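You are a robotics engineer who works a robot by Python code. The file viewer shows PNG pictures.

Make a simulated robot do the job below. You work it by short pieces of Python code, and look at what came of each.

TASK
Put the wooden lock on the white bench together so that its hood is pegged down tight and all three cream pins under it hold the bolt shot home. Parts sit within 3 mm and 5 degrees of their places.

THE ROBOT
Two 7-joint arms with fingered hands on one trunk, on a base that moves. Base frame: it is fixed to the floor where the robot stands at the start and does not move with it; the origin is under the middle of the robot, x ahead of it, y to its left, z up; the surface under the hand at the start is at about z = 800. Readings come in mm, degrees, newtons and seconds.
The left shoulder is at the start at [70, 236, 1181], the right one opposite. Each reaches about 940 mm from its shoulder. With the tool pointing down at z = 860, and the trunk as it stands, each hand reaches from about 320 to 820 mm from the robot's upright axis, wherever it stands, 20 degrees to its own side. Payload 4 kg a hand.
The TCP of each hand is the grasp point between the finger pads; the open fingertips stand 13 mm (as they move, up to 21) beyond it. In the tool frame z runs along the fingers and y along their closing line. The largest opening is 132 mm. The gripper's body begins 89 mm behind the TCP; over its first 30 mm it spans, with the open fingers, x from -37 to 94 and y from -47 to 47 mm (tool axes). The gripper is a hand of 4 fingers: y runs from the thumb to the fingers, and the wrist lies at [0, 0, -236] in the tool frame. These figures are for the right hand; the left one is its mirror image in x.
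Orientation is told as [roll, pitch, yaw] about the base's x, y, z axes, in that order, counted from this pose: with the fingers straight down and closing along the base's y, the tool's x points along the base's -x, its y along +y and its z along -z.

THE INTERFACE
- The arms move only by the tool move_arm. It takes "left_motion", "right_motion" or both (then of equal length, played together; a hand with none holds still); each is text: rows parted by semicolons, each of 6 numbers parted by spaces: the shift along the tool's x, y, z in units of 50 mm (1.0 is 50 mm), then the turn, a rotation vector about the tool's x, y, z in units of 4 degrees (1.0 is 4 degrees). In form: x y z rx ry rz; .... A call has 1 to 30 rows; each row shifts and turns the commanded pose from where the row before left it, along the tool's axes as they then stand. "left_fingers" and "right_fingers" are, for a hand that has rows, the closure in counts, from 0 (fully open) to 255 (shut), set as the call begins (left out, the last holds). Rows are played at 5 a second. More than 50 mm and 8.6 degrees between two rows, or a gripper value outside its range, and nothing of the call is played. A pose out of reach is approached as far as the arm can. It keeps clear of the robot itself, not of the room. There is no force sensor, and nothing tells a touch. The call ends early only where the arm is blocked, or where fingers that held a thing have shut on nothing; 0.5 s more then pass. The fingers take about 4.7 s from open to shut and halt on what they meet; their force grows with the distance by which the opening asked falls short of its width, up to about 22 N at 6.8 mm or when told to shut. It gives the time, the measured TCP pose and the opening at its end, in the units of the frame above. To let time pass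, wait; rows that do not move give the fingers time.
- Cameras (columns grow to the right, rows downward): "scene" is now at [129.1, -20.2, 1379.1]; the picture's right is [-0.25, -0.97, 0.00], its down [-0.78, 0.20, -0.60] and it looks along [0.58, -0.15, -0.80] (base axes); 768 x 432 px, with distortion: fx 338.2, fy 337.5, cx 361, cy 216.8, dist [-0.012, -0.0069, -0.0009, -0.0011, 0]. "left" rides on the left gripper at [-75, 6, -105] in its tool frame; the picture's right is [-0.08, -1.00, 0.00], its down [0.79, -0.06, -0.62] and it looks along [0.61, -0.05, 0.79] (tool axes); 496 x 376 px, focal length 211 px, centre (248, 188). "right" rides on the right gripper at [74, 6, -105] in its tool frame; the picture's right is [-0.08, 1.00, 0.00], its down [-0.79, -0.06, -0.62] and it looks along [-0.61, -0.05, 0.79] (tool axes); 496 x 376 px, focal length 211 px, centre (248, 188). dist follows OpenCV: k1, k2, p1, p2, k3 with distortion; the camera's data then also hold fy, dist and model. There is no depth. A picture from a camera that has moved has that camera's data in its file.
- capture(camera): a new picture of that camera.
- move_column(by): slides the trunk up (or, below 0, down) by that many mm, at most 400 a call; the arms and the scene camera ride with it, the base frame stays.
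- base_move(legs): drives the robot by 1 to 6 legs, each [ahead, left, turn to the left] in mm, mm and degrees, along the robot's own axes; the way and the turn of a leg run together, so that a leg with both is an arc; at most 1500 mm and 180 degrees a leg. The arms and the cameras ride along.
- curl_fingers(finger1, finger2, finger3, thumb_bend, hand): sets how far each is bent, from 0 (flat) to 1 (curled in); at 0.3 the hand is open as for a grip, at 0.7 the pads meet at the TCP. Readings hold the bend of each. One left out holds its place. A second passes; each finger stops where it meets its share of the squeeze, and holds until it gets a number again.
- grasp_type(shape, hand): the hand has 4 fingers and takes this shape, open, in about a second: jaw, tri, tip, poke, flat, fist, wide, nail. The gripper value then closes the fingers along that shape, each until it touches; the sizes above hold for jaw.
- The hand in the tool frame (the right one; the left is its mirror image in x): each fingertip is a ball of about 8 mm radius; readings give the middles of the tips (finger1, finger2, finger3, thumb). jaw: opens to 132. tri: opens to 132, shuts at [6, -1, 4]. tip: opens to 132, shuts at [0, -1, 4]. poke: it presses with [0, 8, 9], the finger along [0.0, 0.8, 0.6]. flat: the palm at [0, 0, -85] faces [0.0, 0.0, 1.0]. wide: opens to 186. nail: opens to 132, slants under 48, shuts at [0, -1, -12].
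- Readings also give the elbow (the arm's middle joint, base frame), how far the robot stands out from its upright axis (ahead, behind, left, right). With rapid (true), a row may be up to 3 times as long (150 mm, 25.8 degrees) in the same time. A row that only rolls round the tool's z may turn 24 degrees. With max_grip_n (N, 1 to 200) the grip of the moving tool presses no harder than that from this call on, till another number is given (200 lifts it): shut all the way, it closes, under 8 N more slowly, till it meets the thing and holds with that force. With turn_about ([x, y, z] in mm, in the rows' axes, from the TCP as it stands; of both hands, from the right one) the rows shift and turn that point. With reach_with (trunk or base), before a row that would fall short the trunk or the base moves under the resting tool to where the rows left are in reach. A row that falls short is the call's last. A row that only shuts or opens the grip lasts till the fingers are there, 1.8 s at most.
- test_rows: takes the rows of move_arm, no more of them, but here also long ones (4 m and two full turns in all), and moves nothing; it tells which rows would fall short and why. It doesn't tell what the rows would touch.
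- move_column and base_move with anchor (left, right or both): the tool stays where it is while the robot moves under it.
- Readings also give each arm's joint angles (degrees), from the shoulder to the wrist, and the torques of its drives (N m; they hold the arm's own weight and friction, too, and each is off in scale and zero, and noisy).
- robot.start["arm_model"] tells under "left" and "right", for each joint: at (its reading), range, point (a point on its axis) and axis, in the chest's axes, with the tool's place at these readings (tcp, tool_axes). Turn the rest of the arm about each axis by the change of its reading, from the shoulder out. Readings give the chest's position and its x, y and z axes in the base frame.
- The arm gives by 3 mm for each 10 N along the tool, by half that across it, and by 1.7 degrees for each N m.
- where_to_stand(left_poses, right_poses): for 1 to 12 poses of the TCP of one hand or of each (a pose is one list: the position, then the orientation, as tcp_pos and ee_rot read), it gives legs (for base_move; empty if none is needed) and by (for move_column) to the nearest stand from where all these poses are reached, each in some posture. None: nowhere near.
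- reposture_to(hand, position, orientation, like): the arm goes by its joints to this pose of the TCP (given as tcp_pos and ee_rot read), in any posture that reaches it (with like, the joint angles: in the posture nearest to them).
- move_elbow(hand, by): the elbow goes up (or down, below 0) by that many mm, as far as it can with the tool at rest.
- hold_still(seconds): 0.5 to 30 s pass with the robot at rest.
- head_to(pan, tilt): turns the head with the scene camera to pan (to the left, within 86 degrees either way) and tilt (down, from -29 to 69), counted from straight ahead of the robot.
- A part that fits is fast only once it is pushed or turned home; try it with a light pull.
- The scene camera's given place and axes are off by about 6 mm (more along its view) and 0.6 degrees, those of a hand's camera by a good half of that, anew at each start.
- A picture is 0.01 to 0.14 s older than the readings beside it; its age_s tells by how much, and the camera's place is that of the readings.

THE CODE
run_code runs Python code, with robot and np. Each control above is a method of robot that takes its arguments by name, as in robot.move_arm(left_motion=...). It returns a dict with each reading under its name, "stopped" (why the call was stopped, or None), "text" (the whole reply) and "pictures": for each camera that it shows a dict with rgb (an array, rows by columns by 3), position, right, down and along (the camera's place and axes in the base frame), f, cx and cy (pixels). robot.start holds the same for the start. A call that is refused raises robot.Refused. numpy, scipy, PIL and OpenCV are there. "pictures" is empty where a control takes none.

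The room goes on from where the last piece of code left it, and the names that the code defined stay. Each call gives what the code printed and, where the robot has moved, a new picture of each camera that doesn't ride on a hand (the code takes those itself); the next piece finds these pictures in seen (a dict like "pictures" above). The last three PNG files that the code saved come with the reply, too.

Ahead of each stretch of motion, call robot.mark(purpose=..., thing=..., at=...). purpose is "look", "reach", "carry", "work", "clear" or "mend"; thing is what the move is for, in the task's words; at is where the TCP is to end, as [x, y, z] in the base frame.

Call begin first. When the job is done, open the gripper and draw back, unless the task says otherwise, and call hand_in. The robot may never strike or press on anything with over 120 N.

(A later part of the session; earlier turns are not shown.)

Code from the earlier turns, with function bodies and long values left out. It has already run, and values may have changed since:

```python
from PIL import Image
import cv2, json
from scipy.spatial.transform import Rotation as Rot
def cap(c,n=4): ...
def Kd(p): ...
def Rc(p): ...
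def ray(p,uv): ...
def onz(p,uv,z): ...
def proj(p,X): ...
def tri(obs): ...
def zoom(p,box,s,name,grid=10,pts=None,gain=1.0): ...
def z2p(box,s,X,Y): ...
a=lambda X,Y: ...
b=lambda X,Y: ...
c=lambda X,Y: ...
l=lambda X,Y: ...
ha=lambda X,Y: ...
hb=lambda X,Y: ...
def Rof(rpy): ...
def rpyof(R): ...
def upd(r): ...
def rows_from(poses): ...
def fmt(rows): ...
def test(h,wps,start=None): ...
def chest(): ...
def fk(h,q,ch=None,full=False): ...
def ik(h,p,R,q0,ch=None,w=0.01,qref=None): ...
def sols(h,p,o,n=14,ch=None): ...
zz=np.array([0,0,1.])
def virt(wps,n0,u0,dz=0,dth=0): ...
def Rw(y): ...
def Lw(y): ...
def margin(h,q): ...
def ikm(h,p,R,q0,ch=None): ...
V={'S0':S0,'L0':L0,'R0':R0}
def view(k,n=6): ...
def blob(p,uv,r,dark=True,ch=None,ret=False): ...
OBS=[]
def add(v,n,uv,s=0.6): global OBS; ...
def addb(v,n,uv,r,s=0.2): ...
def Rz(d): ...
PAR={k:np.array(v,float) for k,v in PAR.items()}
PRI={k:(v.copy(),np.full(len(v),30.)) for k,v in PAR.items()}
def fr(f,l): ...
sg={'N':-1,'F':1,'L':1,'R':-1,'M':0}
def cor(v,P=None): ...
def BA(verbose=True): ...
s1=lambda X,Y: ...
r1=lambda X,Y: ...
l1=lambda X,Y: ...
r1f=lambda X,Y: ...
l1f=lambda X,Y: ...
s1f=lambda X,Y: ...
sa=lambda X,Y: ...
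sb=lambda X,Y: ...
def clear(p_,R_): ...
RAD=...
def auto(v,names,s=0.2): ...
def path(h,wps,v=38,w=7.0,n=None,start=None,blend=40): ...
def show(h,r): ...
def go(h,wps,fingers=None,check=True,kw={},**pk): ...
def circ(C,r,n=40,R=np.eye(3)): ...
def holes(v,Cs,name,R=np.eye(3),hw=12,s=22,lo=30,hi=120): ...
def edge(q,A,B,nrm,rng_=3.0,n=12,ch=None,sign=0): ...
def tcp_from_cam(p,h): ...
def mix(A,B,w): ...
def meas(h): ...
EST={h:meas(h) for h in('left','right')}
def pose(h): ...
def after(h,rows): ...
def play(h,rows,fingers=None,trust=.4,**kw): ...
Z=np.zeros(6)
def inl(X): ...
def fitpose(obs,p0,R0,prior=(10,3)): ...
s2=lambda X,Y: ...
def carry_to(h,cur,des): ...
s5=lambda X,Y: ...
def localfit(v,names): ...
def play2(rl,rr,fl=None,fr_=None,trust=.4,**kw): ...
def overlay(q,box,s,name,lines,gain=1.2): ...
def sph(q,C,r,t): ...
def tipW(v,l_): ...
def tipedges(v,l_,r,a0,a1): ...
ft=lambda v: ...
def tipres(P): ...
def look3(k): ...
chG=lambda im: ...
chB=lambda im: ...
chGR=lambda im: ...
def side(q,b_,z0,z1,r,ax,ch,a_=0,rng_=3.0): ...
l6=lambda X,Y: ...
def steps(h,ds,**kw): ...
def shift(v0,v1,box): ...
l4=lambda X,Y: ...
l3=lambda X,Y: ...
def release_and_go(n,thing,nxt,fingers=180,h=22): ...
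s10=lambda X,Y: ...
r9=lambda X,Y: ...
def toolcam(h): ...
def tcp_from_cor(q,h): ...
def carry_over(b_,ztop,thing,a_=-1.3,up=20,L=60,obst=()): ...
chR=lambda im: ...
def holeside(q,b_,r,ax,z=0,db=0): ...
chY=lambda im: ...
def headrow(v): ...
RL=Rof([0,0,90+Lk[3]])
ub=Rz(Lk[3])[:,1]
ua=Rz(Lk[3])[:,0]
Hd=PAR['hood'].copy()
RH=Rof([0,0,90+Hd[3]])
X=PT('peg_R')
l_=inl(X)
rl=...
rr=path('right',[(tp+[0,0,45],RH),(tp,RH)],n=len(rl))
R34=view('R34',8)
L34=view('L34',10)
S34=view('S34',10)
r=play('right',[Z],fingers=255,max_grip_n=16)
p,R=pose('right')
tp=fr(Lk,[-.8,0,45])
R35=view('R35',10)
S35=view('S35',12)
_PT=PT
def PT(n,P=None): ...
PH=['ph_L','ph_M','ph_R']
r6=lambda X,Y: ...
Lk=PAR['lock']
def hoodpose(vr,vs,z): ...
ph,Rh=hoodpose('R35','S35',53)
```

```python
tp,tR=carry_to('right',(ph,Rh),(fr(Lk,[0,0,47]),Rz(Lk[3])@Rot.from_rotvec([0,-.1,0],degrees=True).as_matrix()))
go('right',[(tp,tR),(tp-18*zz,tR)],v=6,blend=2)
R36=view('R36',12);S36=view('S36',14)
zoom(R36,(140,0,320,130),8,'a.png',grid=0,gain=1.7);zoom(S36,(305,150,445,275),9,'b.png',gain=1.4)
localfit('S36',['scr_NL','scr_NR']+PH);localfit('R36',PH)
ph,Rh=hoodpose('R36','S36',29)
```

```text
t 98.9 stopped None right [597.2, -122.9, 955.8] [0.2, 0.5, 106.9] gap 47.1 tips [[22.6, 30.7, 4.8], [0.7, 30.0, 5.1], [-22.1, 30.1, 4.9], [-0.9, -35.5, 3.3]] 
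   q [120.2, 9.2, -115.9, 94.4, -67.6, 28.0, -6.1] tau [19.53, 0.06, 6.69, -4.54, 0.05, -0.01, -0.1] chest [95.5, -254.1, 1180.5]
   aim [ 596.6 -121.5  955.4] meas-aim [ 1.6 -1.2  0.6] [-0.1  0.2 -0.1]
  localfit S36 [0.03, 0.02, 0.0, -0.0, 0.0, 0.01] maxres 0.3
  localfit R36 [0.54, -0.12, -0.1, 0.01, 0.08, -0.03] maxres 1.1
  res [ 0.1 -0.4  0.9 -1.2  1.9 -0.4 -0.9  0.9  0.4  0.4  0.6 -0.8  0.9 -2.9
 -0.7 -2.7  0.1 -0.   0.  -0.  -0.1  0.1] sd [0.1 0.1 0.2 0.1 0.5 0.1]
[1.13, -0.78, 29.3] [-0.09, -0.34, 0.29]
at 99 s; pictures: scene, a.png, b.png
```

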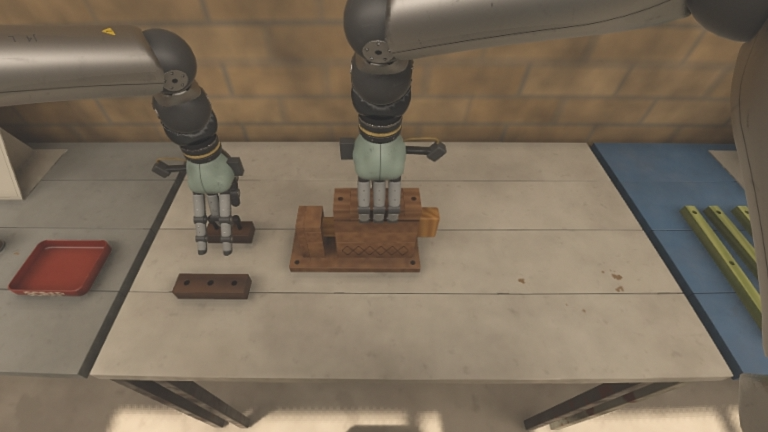

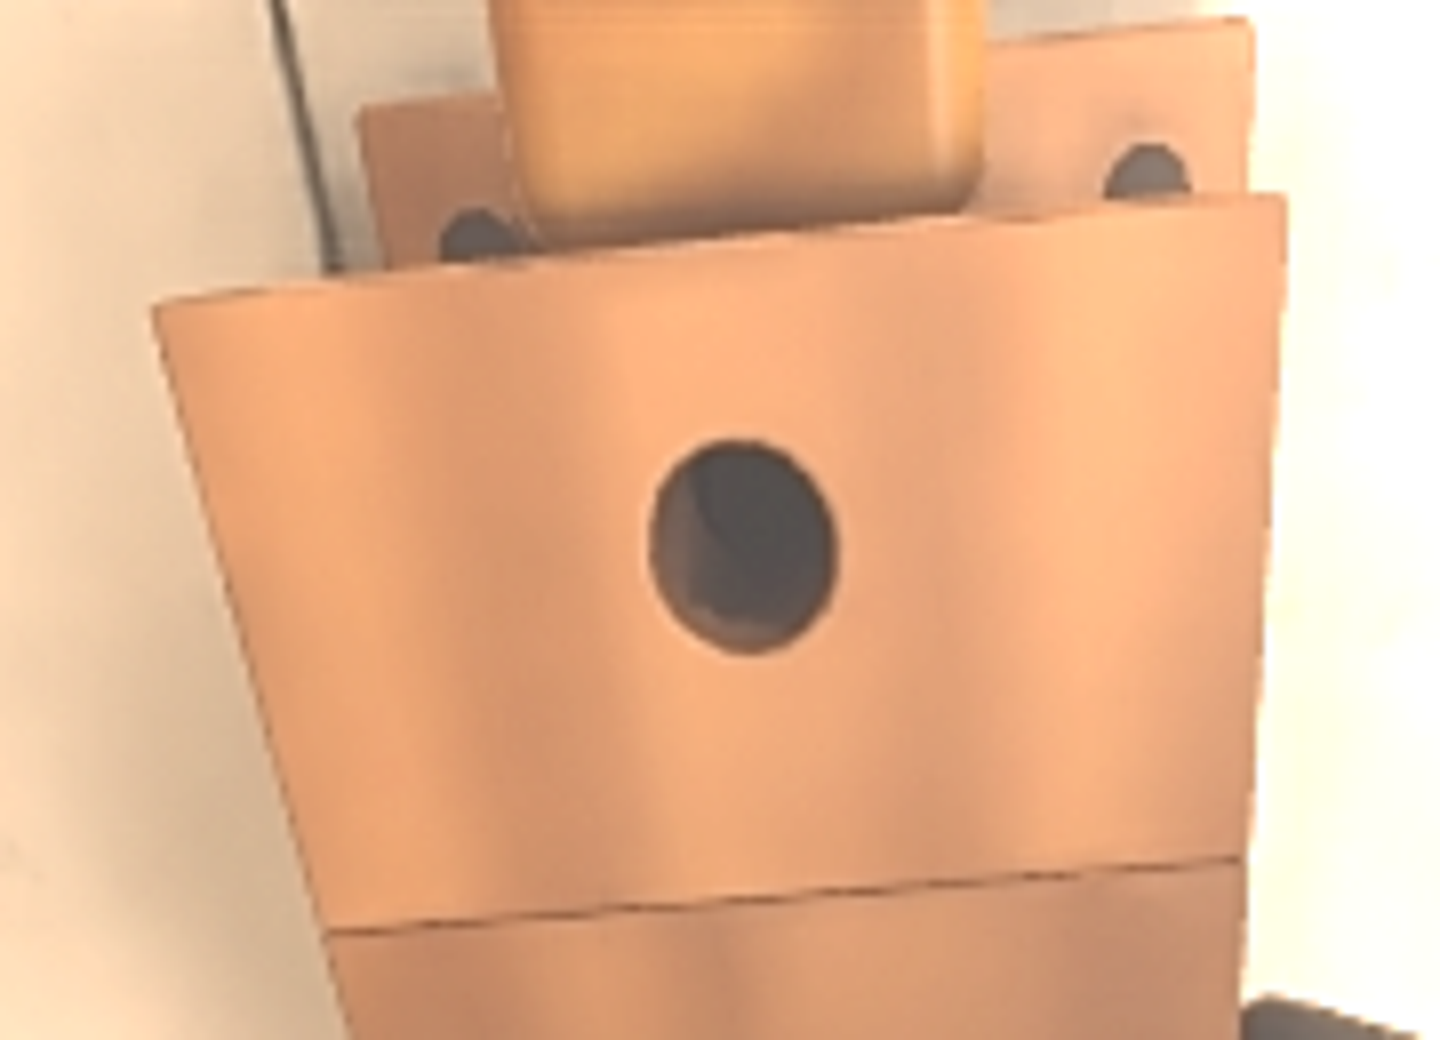

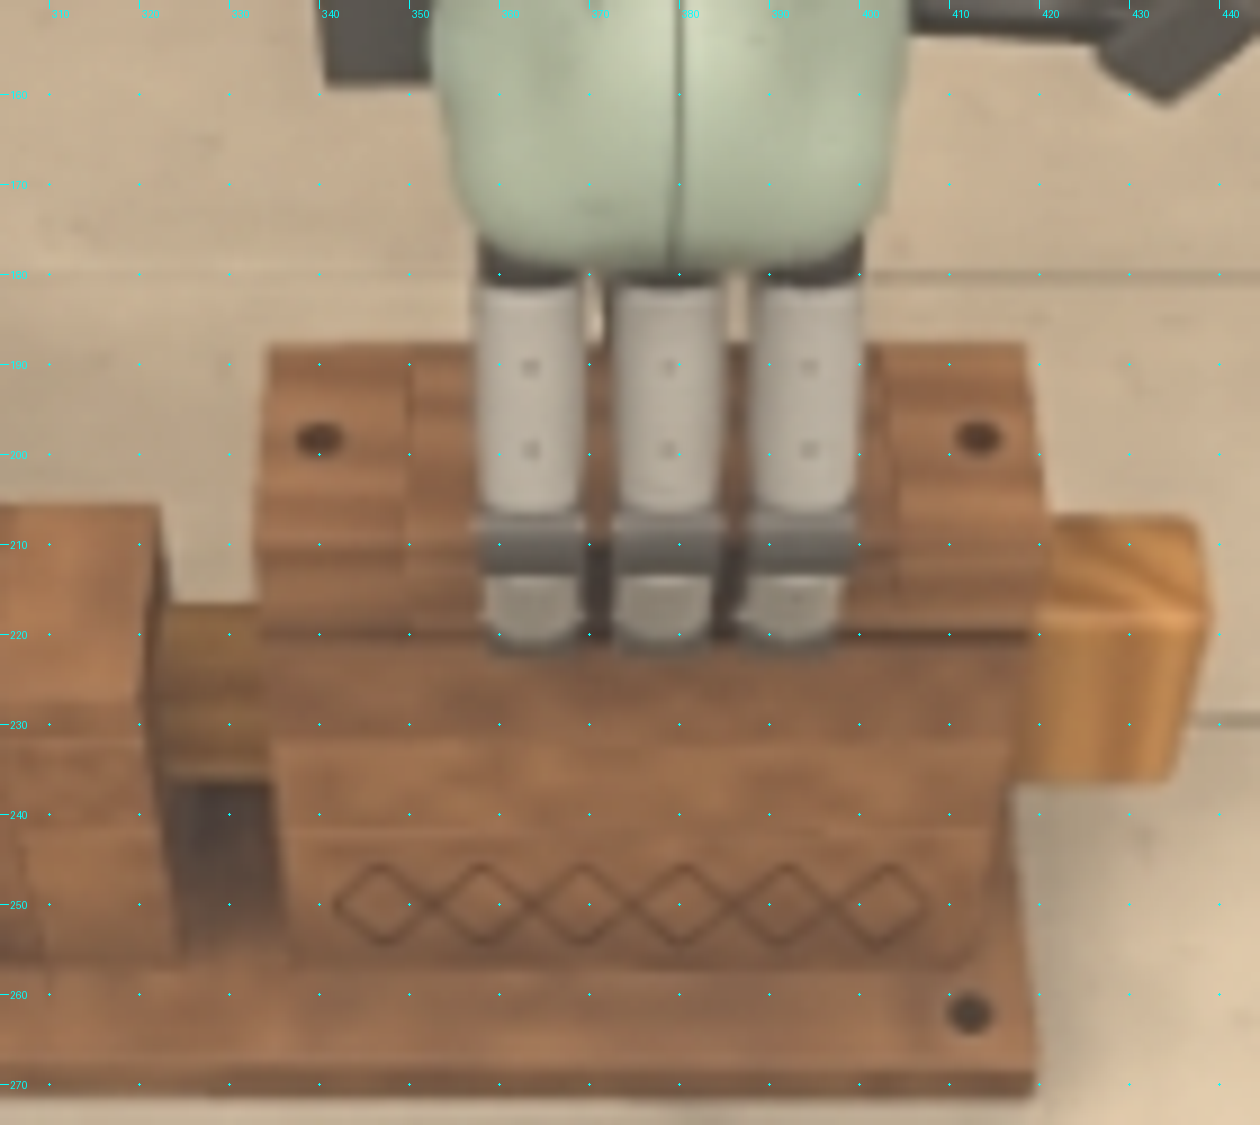

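```python
r36=lambda X,Y:z2p((140,0),8,X,Y)
add('R36','base_FRt',r36(356,107),.35);add('R36','base_NRt',r36(1253,16),.35)
q=localfit('R36',PH)
ph,Rh=hoodpose('R36','S36',29)
for v in('R35','R36'):
    q=cor(v)
    print(v,'knob',[s*15+edge(q,fr(Lk,[s*15,-81,-11]),fr(Lk,[s*15,-84,-11]),ua,3,ch=chB) for s in(1,-1)],'base',[s*49.5+edge(q,fr(Lk,[s*49.5,-86,-116]),fr(Lk,[s*49.5,-78,-116]),ua,3,ch=chG) for s in(1,-1)])
q=cor('R36');pg=PAR['ld'][1]
ls=[(circ(PT(n),4.5),'cyan') for n in('scr_NR','scr_FR')]+[(circ(ph+Rh@[0,-pg,0],4.4),'lime'),(circ(ph+Rh@[0,-pg,-26.3],4.4),'yellow'),(circ(PT('h_5'),4.2),'red')]
overlay(q,(185,5,305,95),12,'a.png',ls,2.2)
I=np.clip((R36['rgb'][50:86,215:251].astype(float)-30)*5,0,255).astype(np.uint8);Image.fromarray(I).resize((900,900),Image.BICUBIC).save('b.png')
```

```text
localfit R36 [1.4, 0.16, 0.26, 0.04, 0.03, 0.06] maxres 2.6
  res [-0.3 -0.4  0.5 -0.7  0.7 -0.9 -0.1  0.4  0.1  0.4  0.5 -0.3 -0.7 -1.3
 -1.7 -1.3  0.1 -0.   0.  -0.1 -0.1  0.1] sd [0.1 0.1 0.1 0.1 0.5 0.1]
[0.44, -0.4, 29.46] [-0.27, -0.15, 0.16]
R35 knob [15.24, -12.26] base [49.7, -49.56]
R36 knob [15.65, -14.11] base [49.72, -49.26]
at 99 s; pictures: a.png, b.png
```

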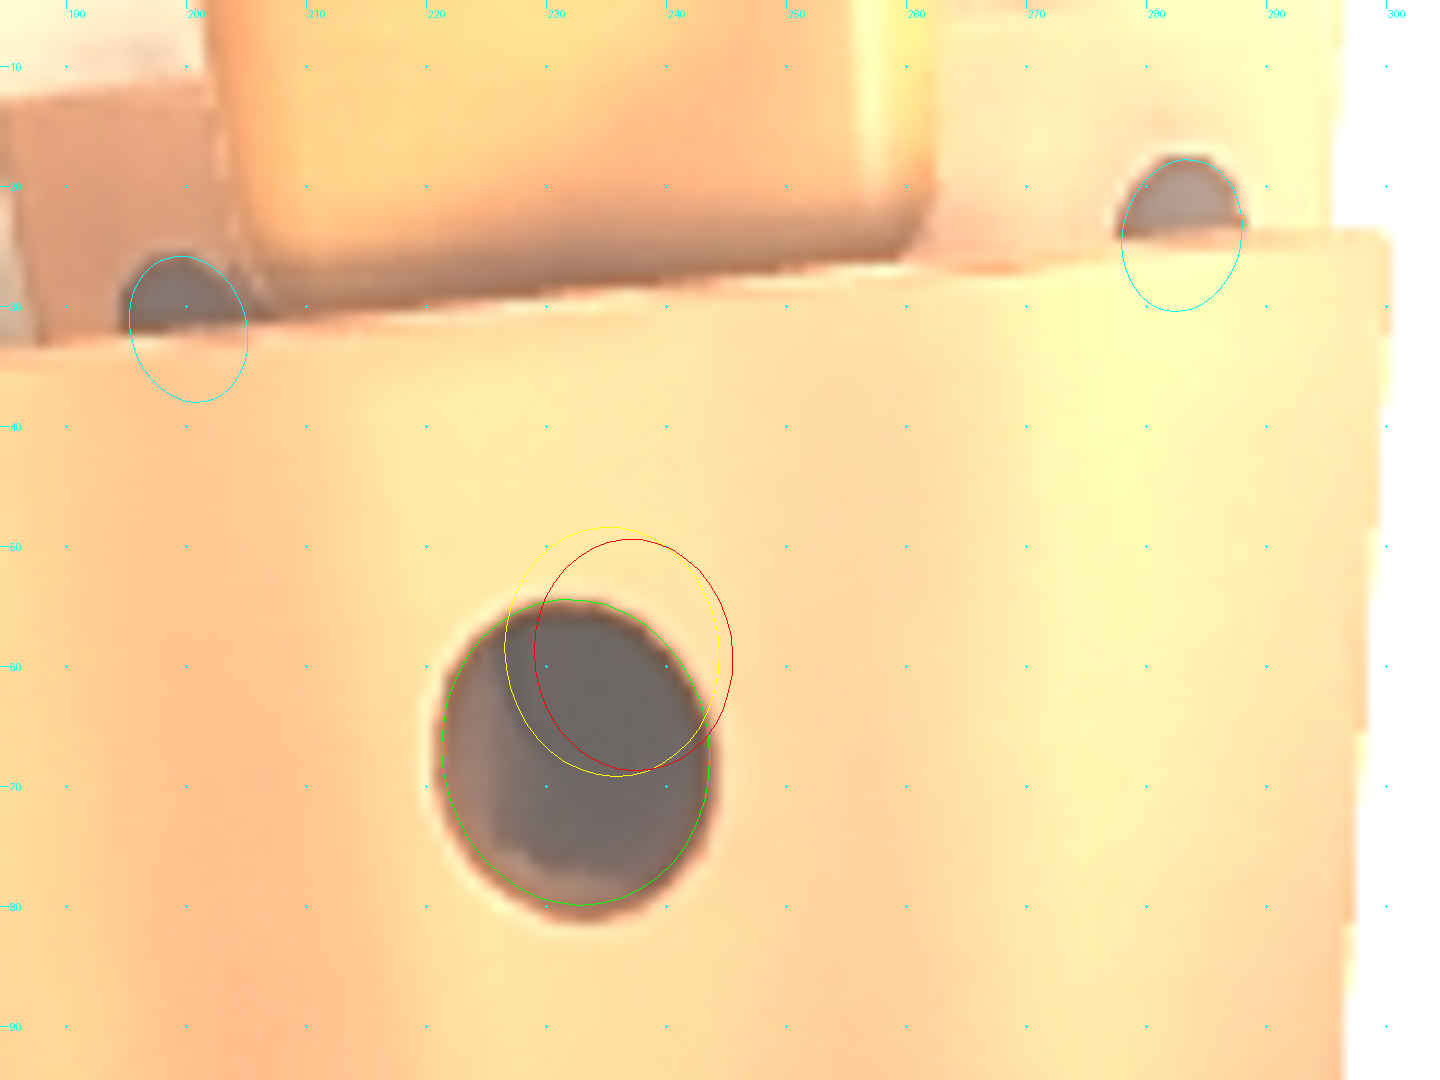

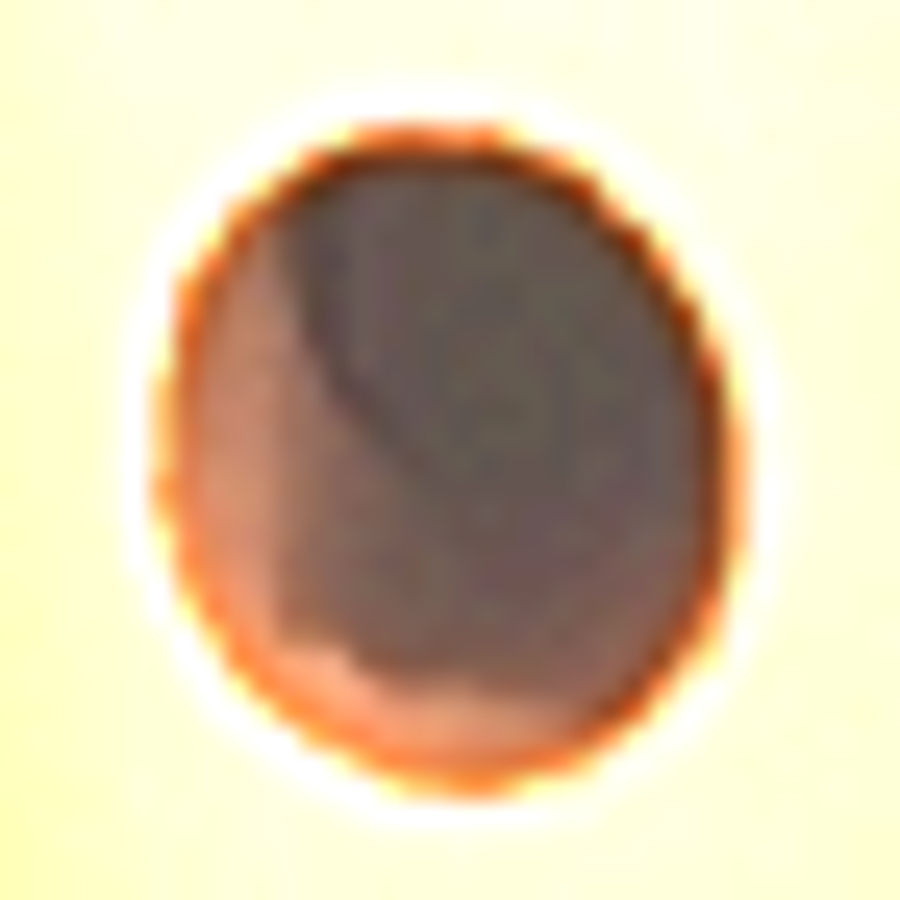

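```python
tp,tR=carry_to('right',(ph,Rh),(fr(Lk,[0,0.1,28.2]),Rz(Lk[3])))
p,R=pose('right')
play('right',rows_from([(p,R),(tp,tR),(tp-1.3*zz,tR),(tp-2.4*zz,tR)]))
R37=view('R37',12);S37=view('S37',14)
zoom(S37,(305,150,445,275),9,'b.png',gain=1.4)
localfit('S37',['scr_NL','scr_NR']+PH)
def track(v0,v1,uv,hw=6,guess=(0,0)):
    A=V[v0]['rgb'][...,1];B=V[v1]['rgb'][...,1]
    p0=np.array([[uv]],np.float32);p1=p0+np.array(guess,np.float32)
    o,st,er=cv2.calcOpticalFlowPyrLK(A.copy(),B.copy(),p0,p1,winSize=(2*hw+1,2*hw+1),maxLevel=0,flags=cv2.OPTFLOW_USE_INITIAL_FLOW,criteria=(3,50,1e-3));return o[0,0]
for n,xy in dict(base_FRt=r36(356,107),base_NRt=r36(1253,16)).items():
    u=track('R36','R37',xy,4);print(n,xy,u);add('R37',n,u,.35)
q=localfit('R37',PH)
ph,Rh=hoodpose('R37','S37',26.3)
ls=[(circ(PT(n),4.5),'cyan') for n in('scr_NR','scr_FR')]+[(circ(ph+Rh@[0,-pg,0],4.4),'lime'),(circ(ph+Rh@[0,-pg,-26.3],4.4),'yellow'),(circ(PT('h_5'),4.2),'red')]
overlay(q,(180,0,305,95),12,'a.png',ls,2.0)
I=np.clip((R37['rgb'][50:86,215:251].astype(float)-30)*5,0,255).astype(np.uint8);Image.fromarray(I).resize((900,900),Image.BICUBIC).save('c.png')
```

```text
t 99.8 stopped None right [595.8, -121.9, 952.7] [0.6, 0.5, 106.9] gap 47.1 tips [[22.6, 30.7, 4.8], [0.7, 30.0, 5.1], [-22.1, 30.1, 4.9], [0.4, -34.5, 2.9]] 
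   q [120.6, 8.9, -116.9, 94.4, -66.4, 28.8, -5.7] tau [18.45, 0.24, 6.14, -4.79, 0.23, 0.0, -0.08] chest [94.0, -255.5, 1180.6]
   aim [ 596.6 -121.6  952. ] meas-aim [-0.4 -0.1  1.2] [0.2 0.3 0.1]
  localfit S37 [0.04, -0.02, 0.06, 0.01, 0.01, 0.01] maxres 0.4
base_FRt [184.   12.9] [180.9  10.4]
base_NRt [296.1   1.5] [295.4  -5. ]
  localfit R37 [0.04, 0.13, 0.41, 0.04, -0.02, -0.02] maxres 9.4
  res [-0.3 -0.3  0.5 -1.5  0.6 -1.6  0.1 -0.3  0.1  1.   0.7  0.2 -2.5 -1.6
 -3.2 -1.4 -0.1  0.1  0.1 -0.   0.1  0. ] sd [0.1 0.1 0.1 0.1 0.5 0.1]
[-0.16, 1.27, 26.88] [-0.04, 0.19, 0.09]
at 100 s; pictures: scene, b.png, a.png, c.png
```

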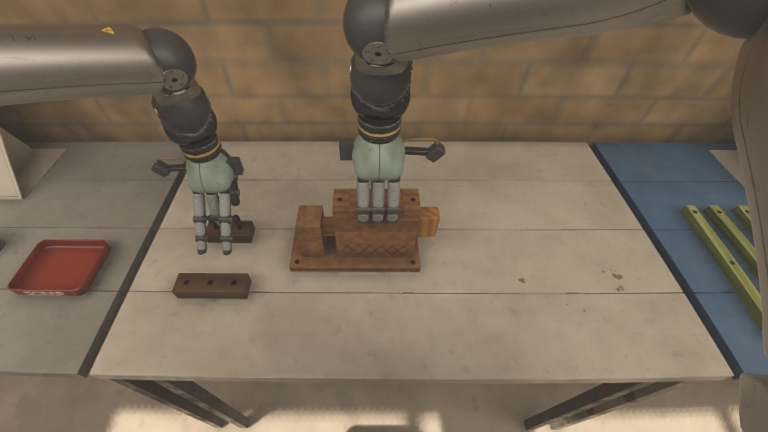

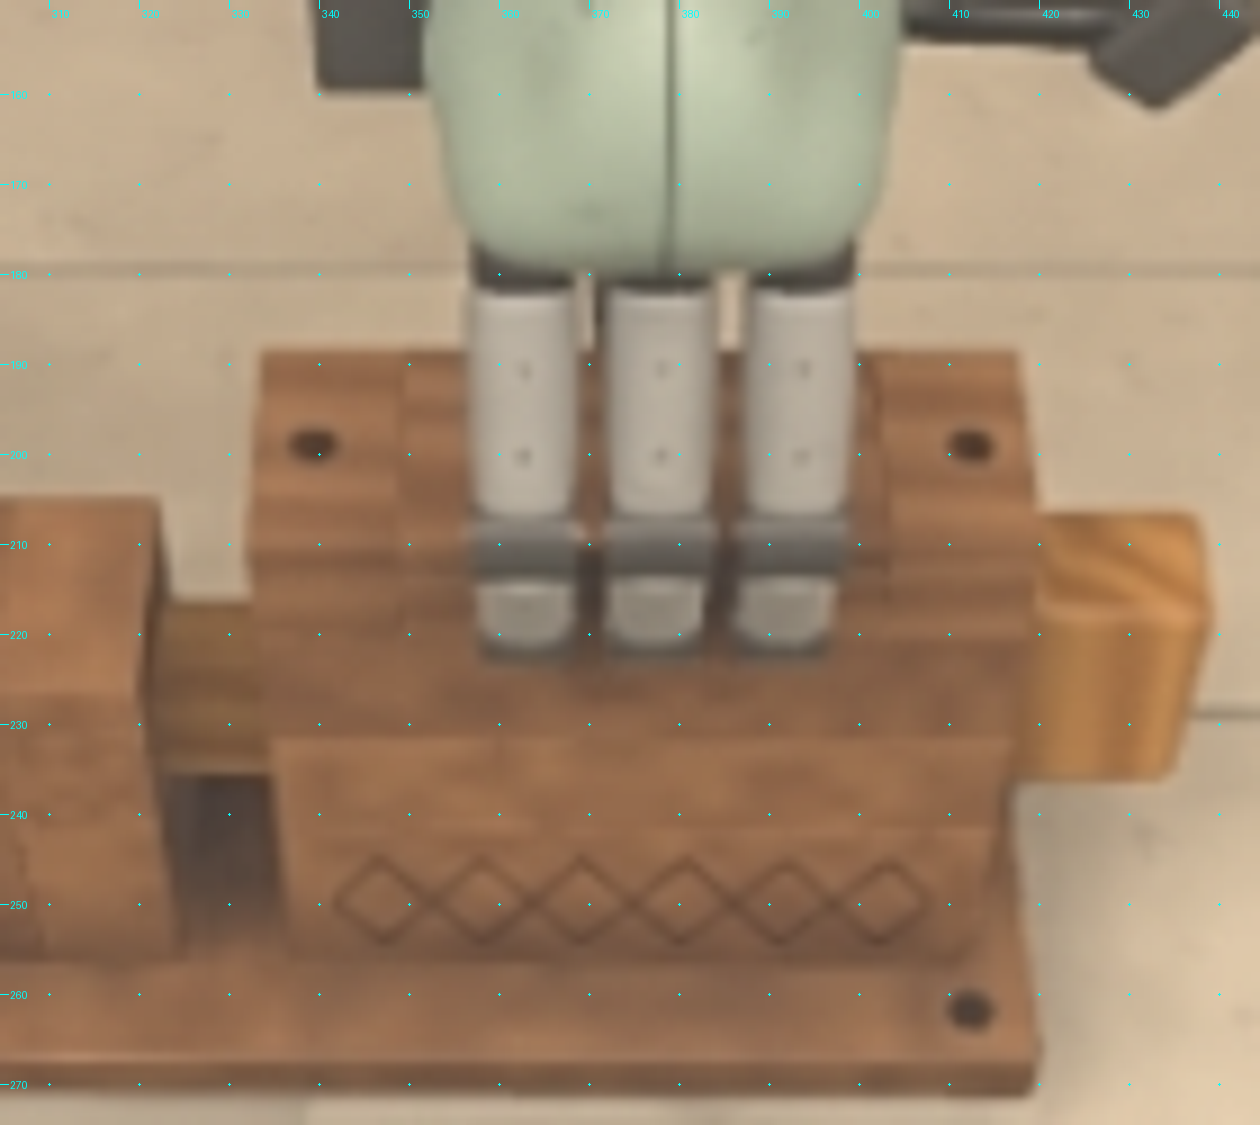

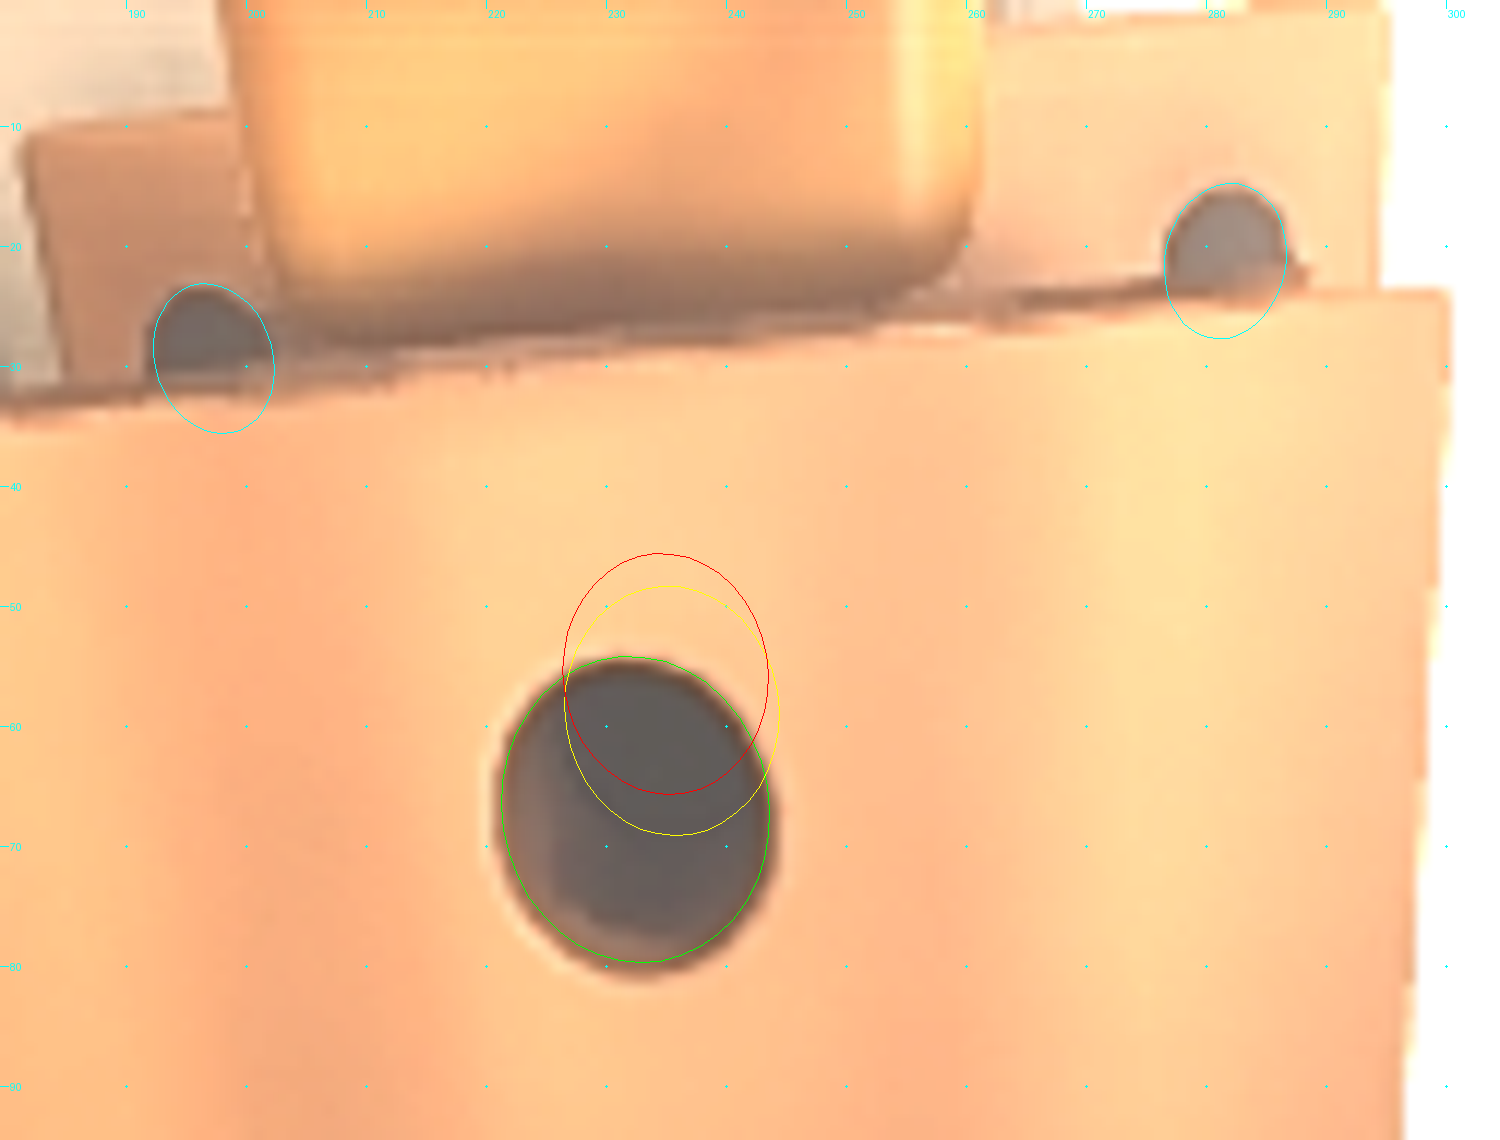

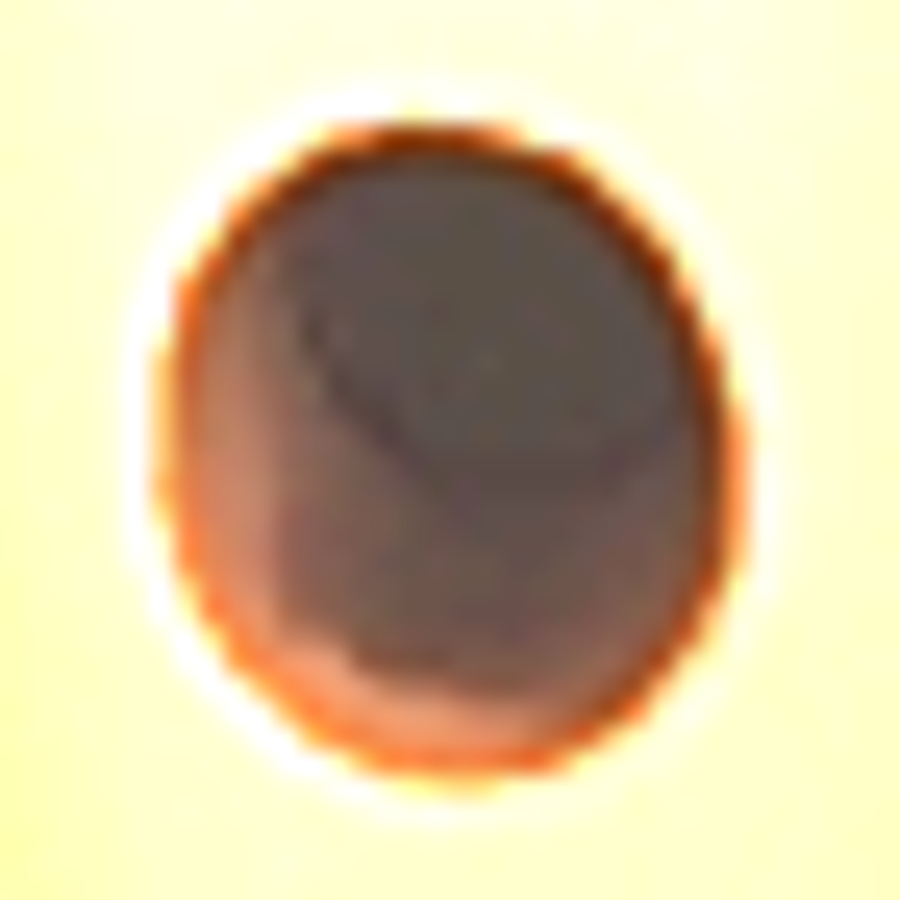

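```python
OBS=[o for o in OBS if not(o[0]=='R37' and o[1]=='base_NRt')]
add('R37','scr_NR',(281.7,21.3),.35);add('R37','scr_FR',(196.9,29.4),.35)
q=localfit('R37',PH);ph,Rh=hoodpose('R37','S37',26.3)
print('cam',inl(q['position']))
zoom(R37,(165,15,205,45),25,'a.png',grid=5,gain=2);zoom(R37,(262,10,302,40),25,'b.png',grid=5,gain=1.7)
for v,z in(('S35',53.5),('S36',29.4),('S37',26.3)):
    qs=cor(v);print(v,[np.round(inl(onz(qs,blob(qs,proj(qs,fr(Lk,[0,s*pg,z]))[0],2.4),Lk[2]+z)),2).tolist() for s in(1,-1)])
qs=cor('S34');print([np.round(inl(onz(qs,blob(qs,proj(qs,fr(Lk,[0,s*pg,0]))[0],2.4),Lk[2])),2).tolist() for s in(1,-1)])
```

```text
localfit R37 [-0.02, -0.01, 0.33, 0.03, -0.01, -0.02] maxres 1.4
  res [-0.3 -0.2  0.5 -1.5  0.7 -1.5 -0.  -0.2  0.1  1.   0.7  0.2 -2.  -1.6
 -2.7 -1.4 -0.   0.1  0.1 -0.   0.1  0. ] sd [0.1 0.1 0.1 0.1 0.5 0.1]
[-0.13, 1.14, 26.84] [-0.02, 0.19, 0.1]
cam [ -6.6 -74.3 121.7]
S35 [[1.7, 62.59, 53.5], [0.13, -63.34, 53.5]]
S36 [[-0.39, 62.26, 29.4], [0.5, -63.75, 29.4]]
S37 [[-0.32, 63.53, 26.3], [0.0, -62.5, 26.3]]
[[-0.0, 62.85, 0.0], [0.17, -62.81, 0.0]]
at 100 s; pictures: a.png, b.png
```

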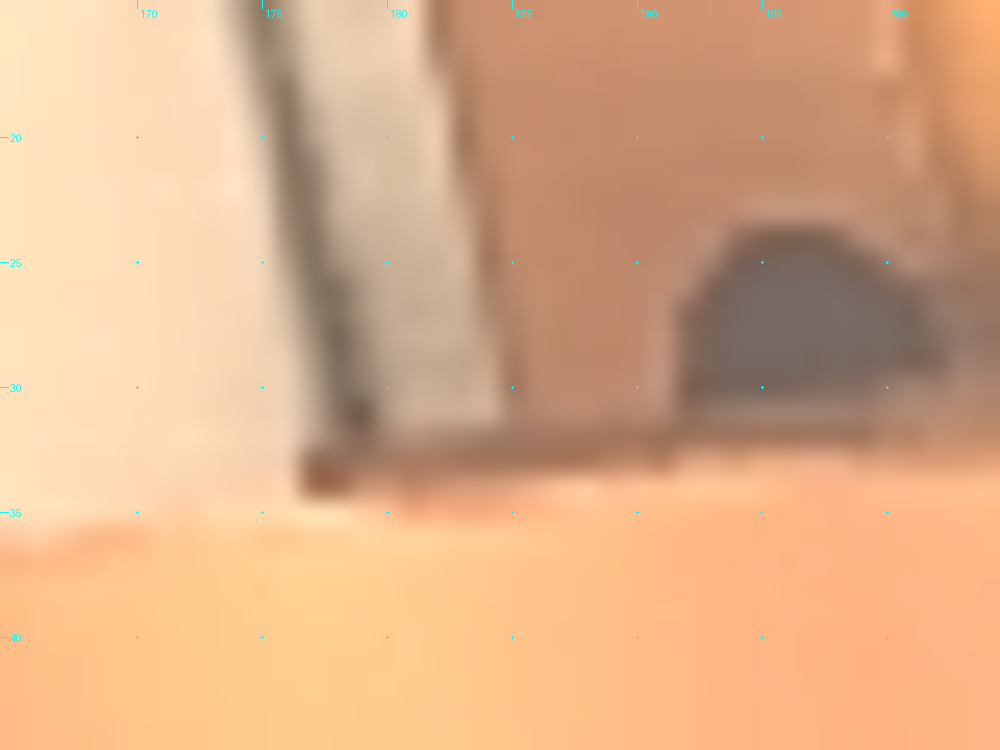

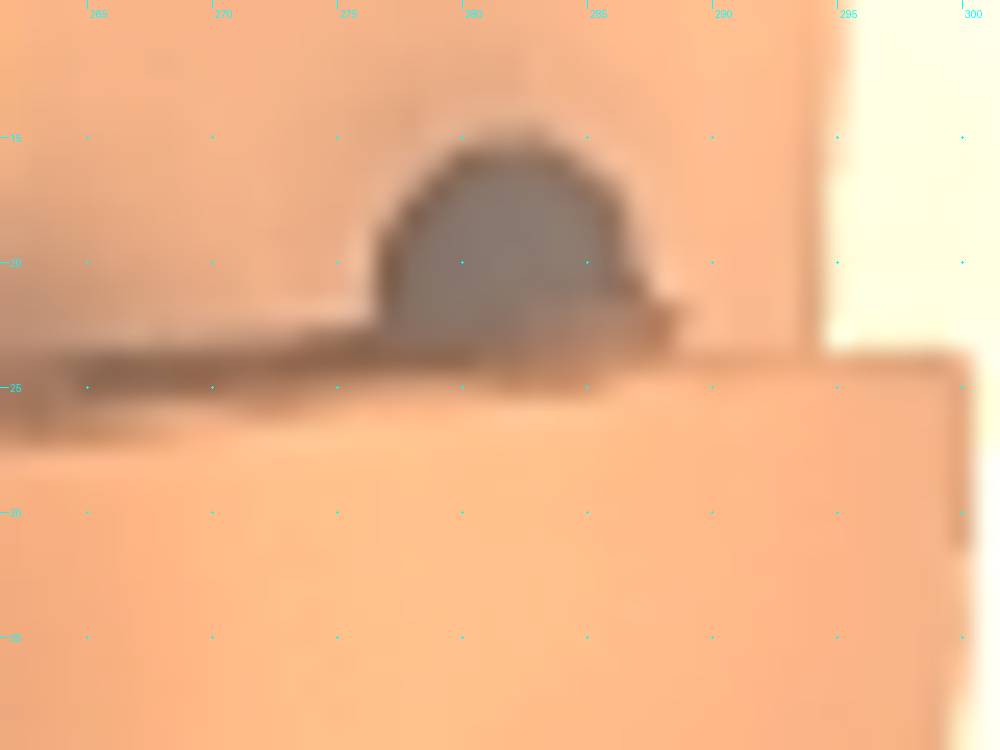

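```python
add('R37','top_FR',(176.3,32.3),.3);add('R37','top_NR',(288.7,21.5),.3)
q=localfit('R37',PH);ph,Rh=hoodpose('R37','S37',26.3)
steps('right',[(.05,-.3,.5),(.1,-.6,.5)],trust=0)
R38=view('R38',12);S38=view('S38',14)
qs=localfit('S38',['scr_NL','scr_NR']+PH);z=26.3
print([np.round(inl(onz(qs,blob(qs,proj(qs,fr(Lk,[0,s*pg,z]))[0],2.4),Lk[2]+z)),2).tolist() for s in(1,-1)])
zoom(R38,(155,0,305,95),10,'a.png',gain=1.8);zoom(S38,(305,150,445,275),9,'b.png',gain=1.4)
```

```text
localfit R37 [0.11, -0.66, 0.29, -0.05, -0.03, -0.03] maxres 1.6
  res [-0.4  0.4  0.4 -1.3  0.4 -1.1  0.1  0.1  0.   1.   0.6  0.4 -0.5 -1.
 -1.3 -0.6 -0.   0.1  0.   0.   0.1  0. ] sd [0.1 0.1 0.1 0.1 0.5 0.1]
[-0.23, 0.77, 26.66] [0.0, 0.24, 0.09]
t 100.3 stopped None right [595.8, -121.9, 952.6] [0.6, 0.3, 106.9] gap 47.1 tips [[22.6, 30.7, 4.8], [0.7, 30.0, 5.1], [-22.1, 30.1, 4.9], [0.4, -34.5, 2.9]] 
   q [120.6, 8.9, -116.8, 94.4, -66.4, 28.8, -5.7] tau [18.29, 0.63, 6.22, -4.32, 0.09, -0.09, -0.05] chest [94.1, -255.7, 1180.6]
   aim [ 596.7 -122.2  953. ] meas-aim [-0.5  0.5  0.1] [0.1 0.1 0.1]
  localfit S38 [0.03, -0.01, 0.0, 0.0, 0.0, 0.0] maxres 0.3
[[-0.37, 63.56, 26.3], [-0.06, -62.42, 26.3]]
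at 100 s; pictures: scene, a.png, b.png
```

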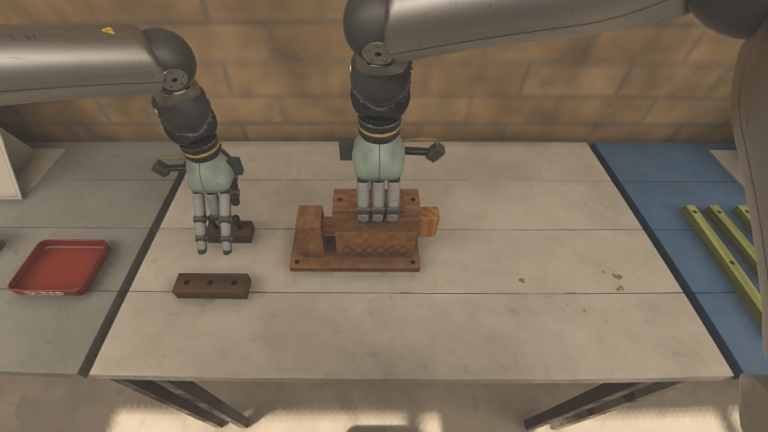

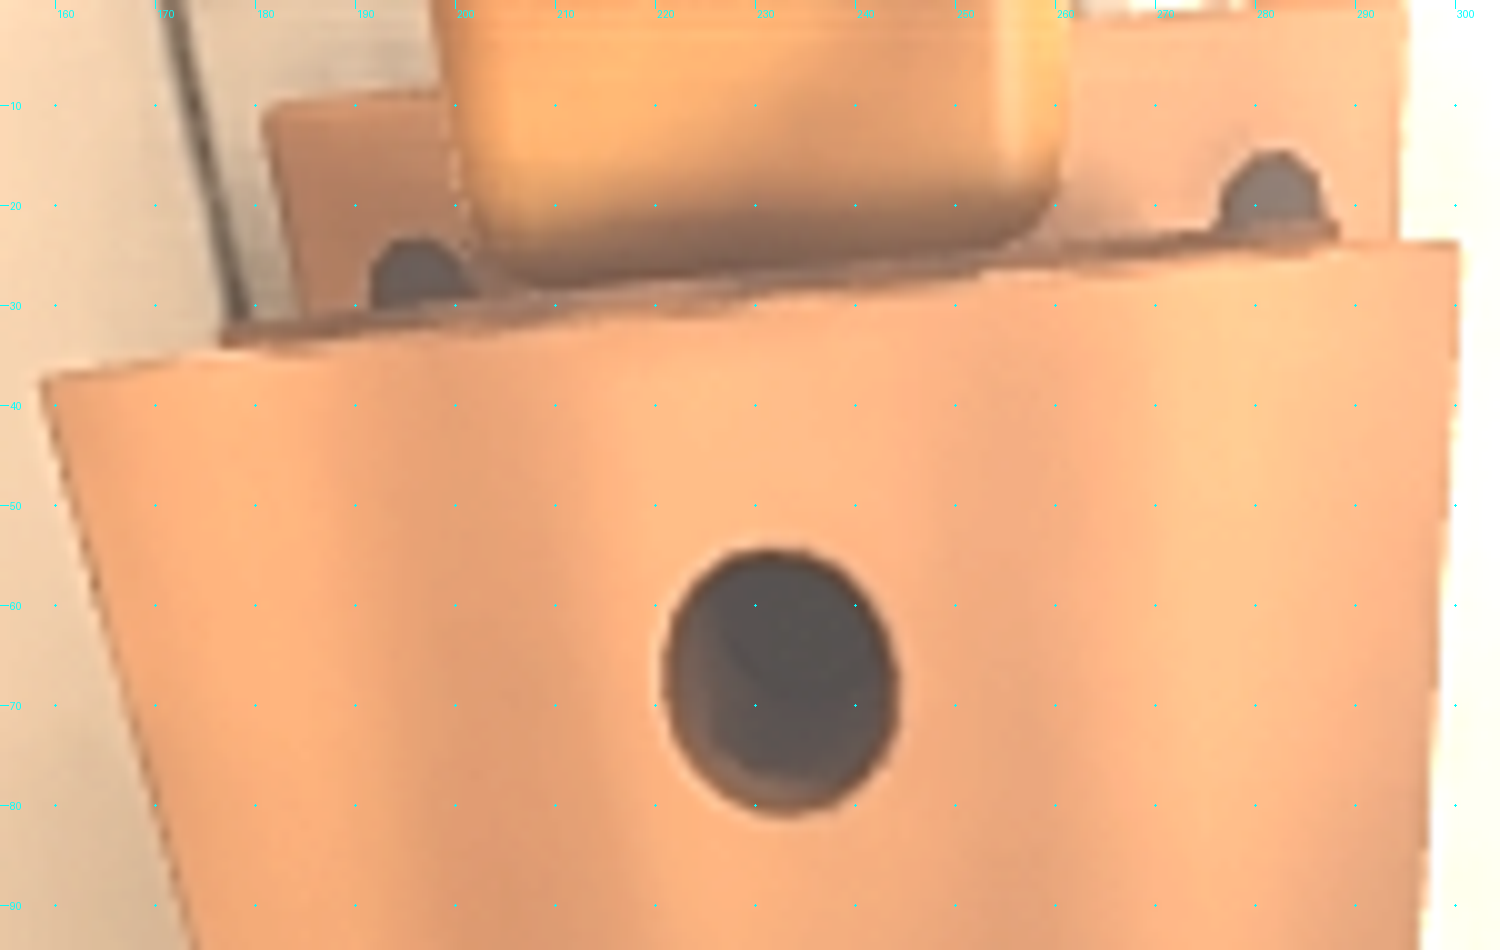

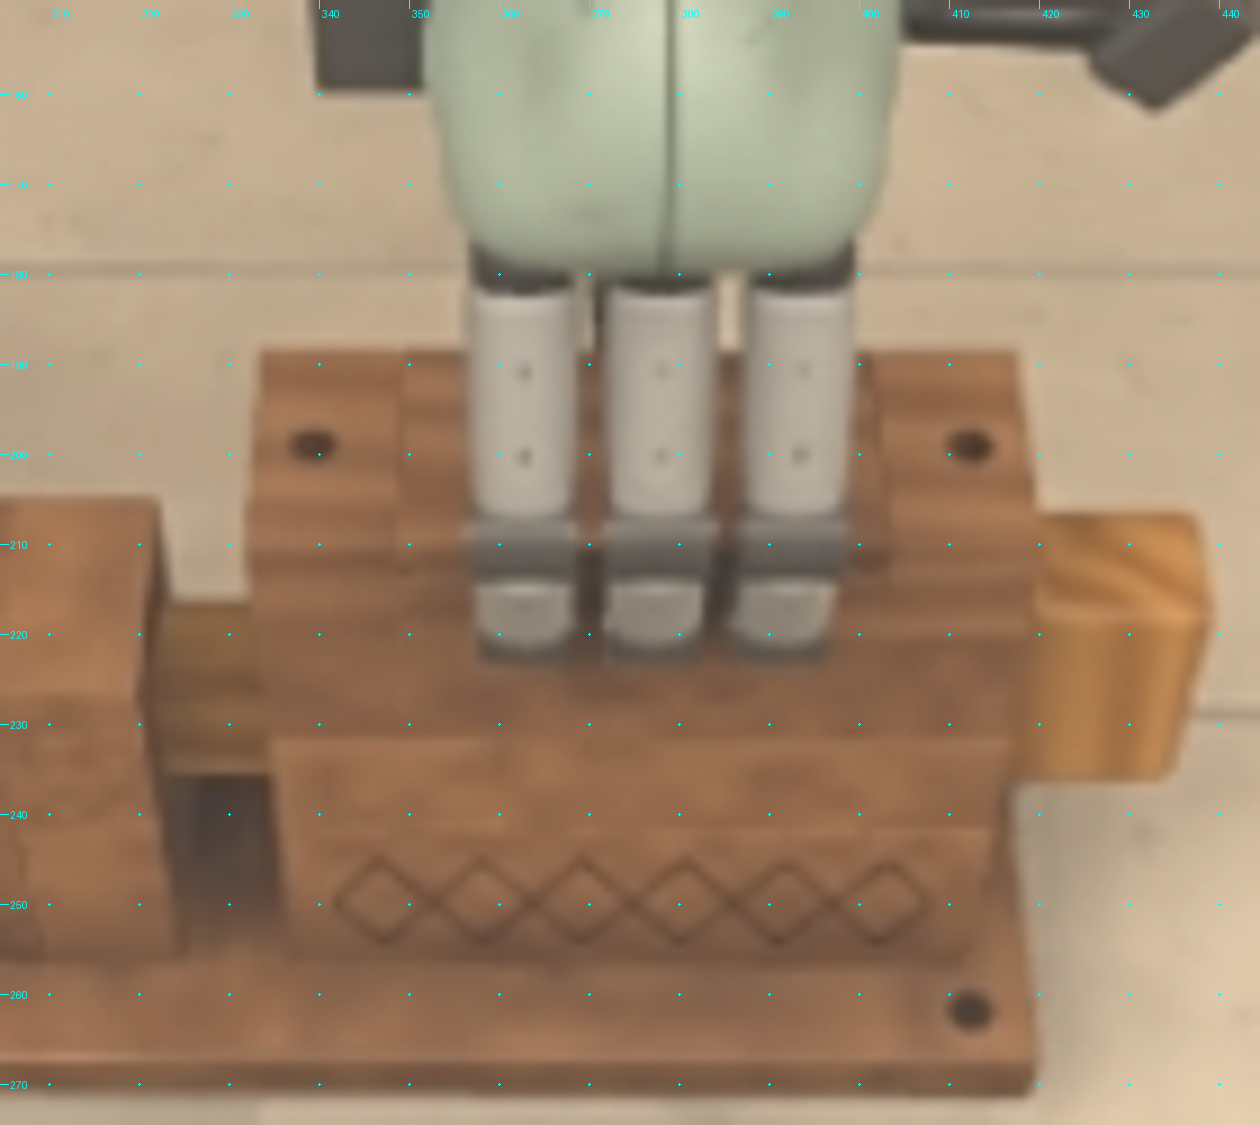

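```python
steps('right',[(.05,-.25,.3),(.1,-.5,.3)],trust=0)
R39=view('R39',12);S39=view('S39',14)
qs=localfit('S39',['scr_NL','scr_NR']+PH);z=26.3
print([np.round(inl(onz(qs,blob(qs,proj(qs,fr(Lk,[0,s*pg,z]))[0],2.4),Lk[2]+z)),2).tolist() for s in(1,-1)])
zoom(R39,(155,0,305,95),10,'a.png',gain=1.8);zoom(S39,(305,150,445,275),9,'b.png',gain=1.4)
```

```text
t 100.8 stopped None right [596.0, -122.5, 953.9] [0.6, 0.3, 106.9] gap 47.1 tips [[22.6, 30.7, 4.8], [0.7, 30.0, 5.1], [-22.1, 30.1, 4.9], [0.4, -34.5, 2.9]] 
   q [120.6, 9.0, -116.9, 94.5, -66.4, 28.8, -5.8] tau [19.6, 1.16, 6.24, -4.27, -0.11, -0.14, -0.02] chest [94.3, -255.6, 1180.6]
   aim [ 597.  -122.6  953.3] meas-aim [-0.5  0.1  0.7] [0.1 0.  0.1]
  localfit S39 [0.03, -0.01, -0.02, 0.0, 0.0, 0.01] maxres 0.4
[[-0.33, 63.1, 26.3], [-0.02, -62.98, 26.3]]
at 101 s; pictures: scene, a.png, b.png
```

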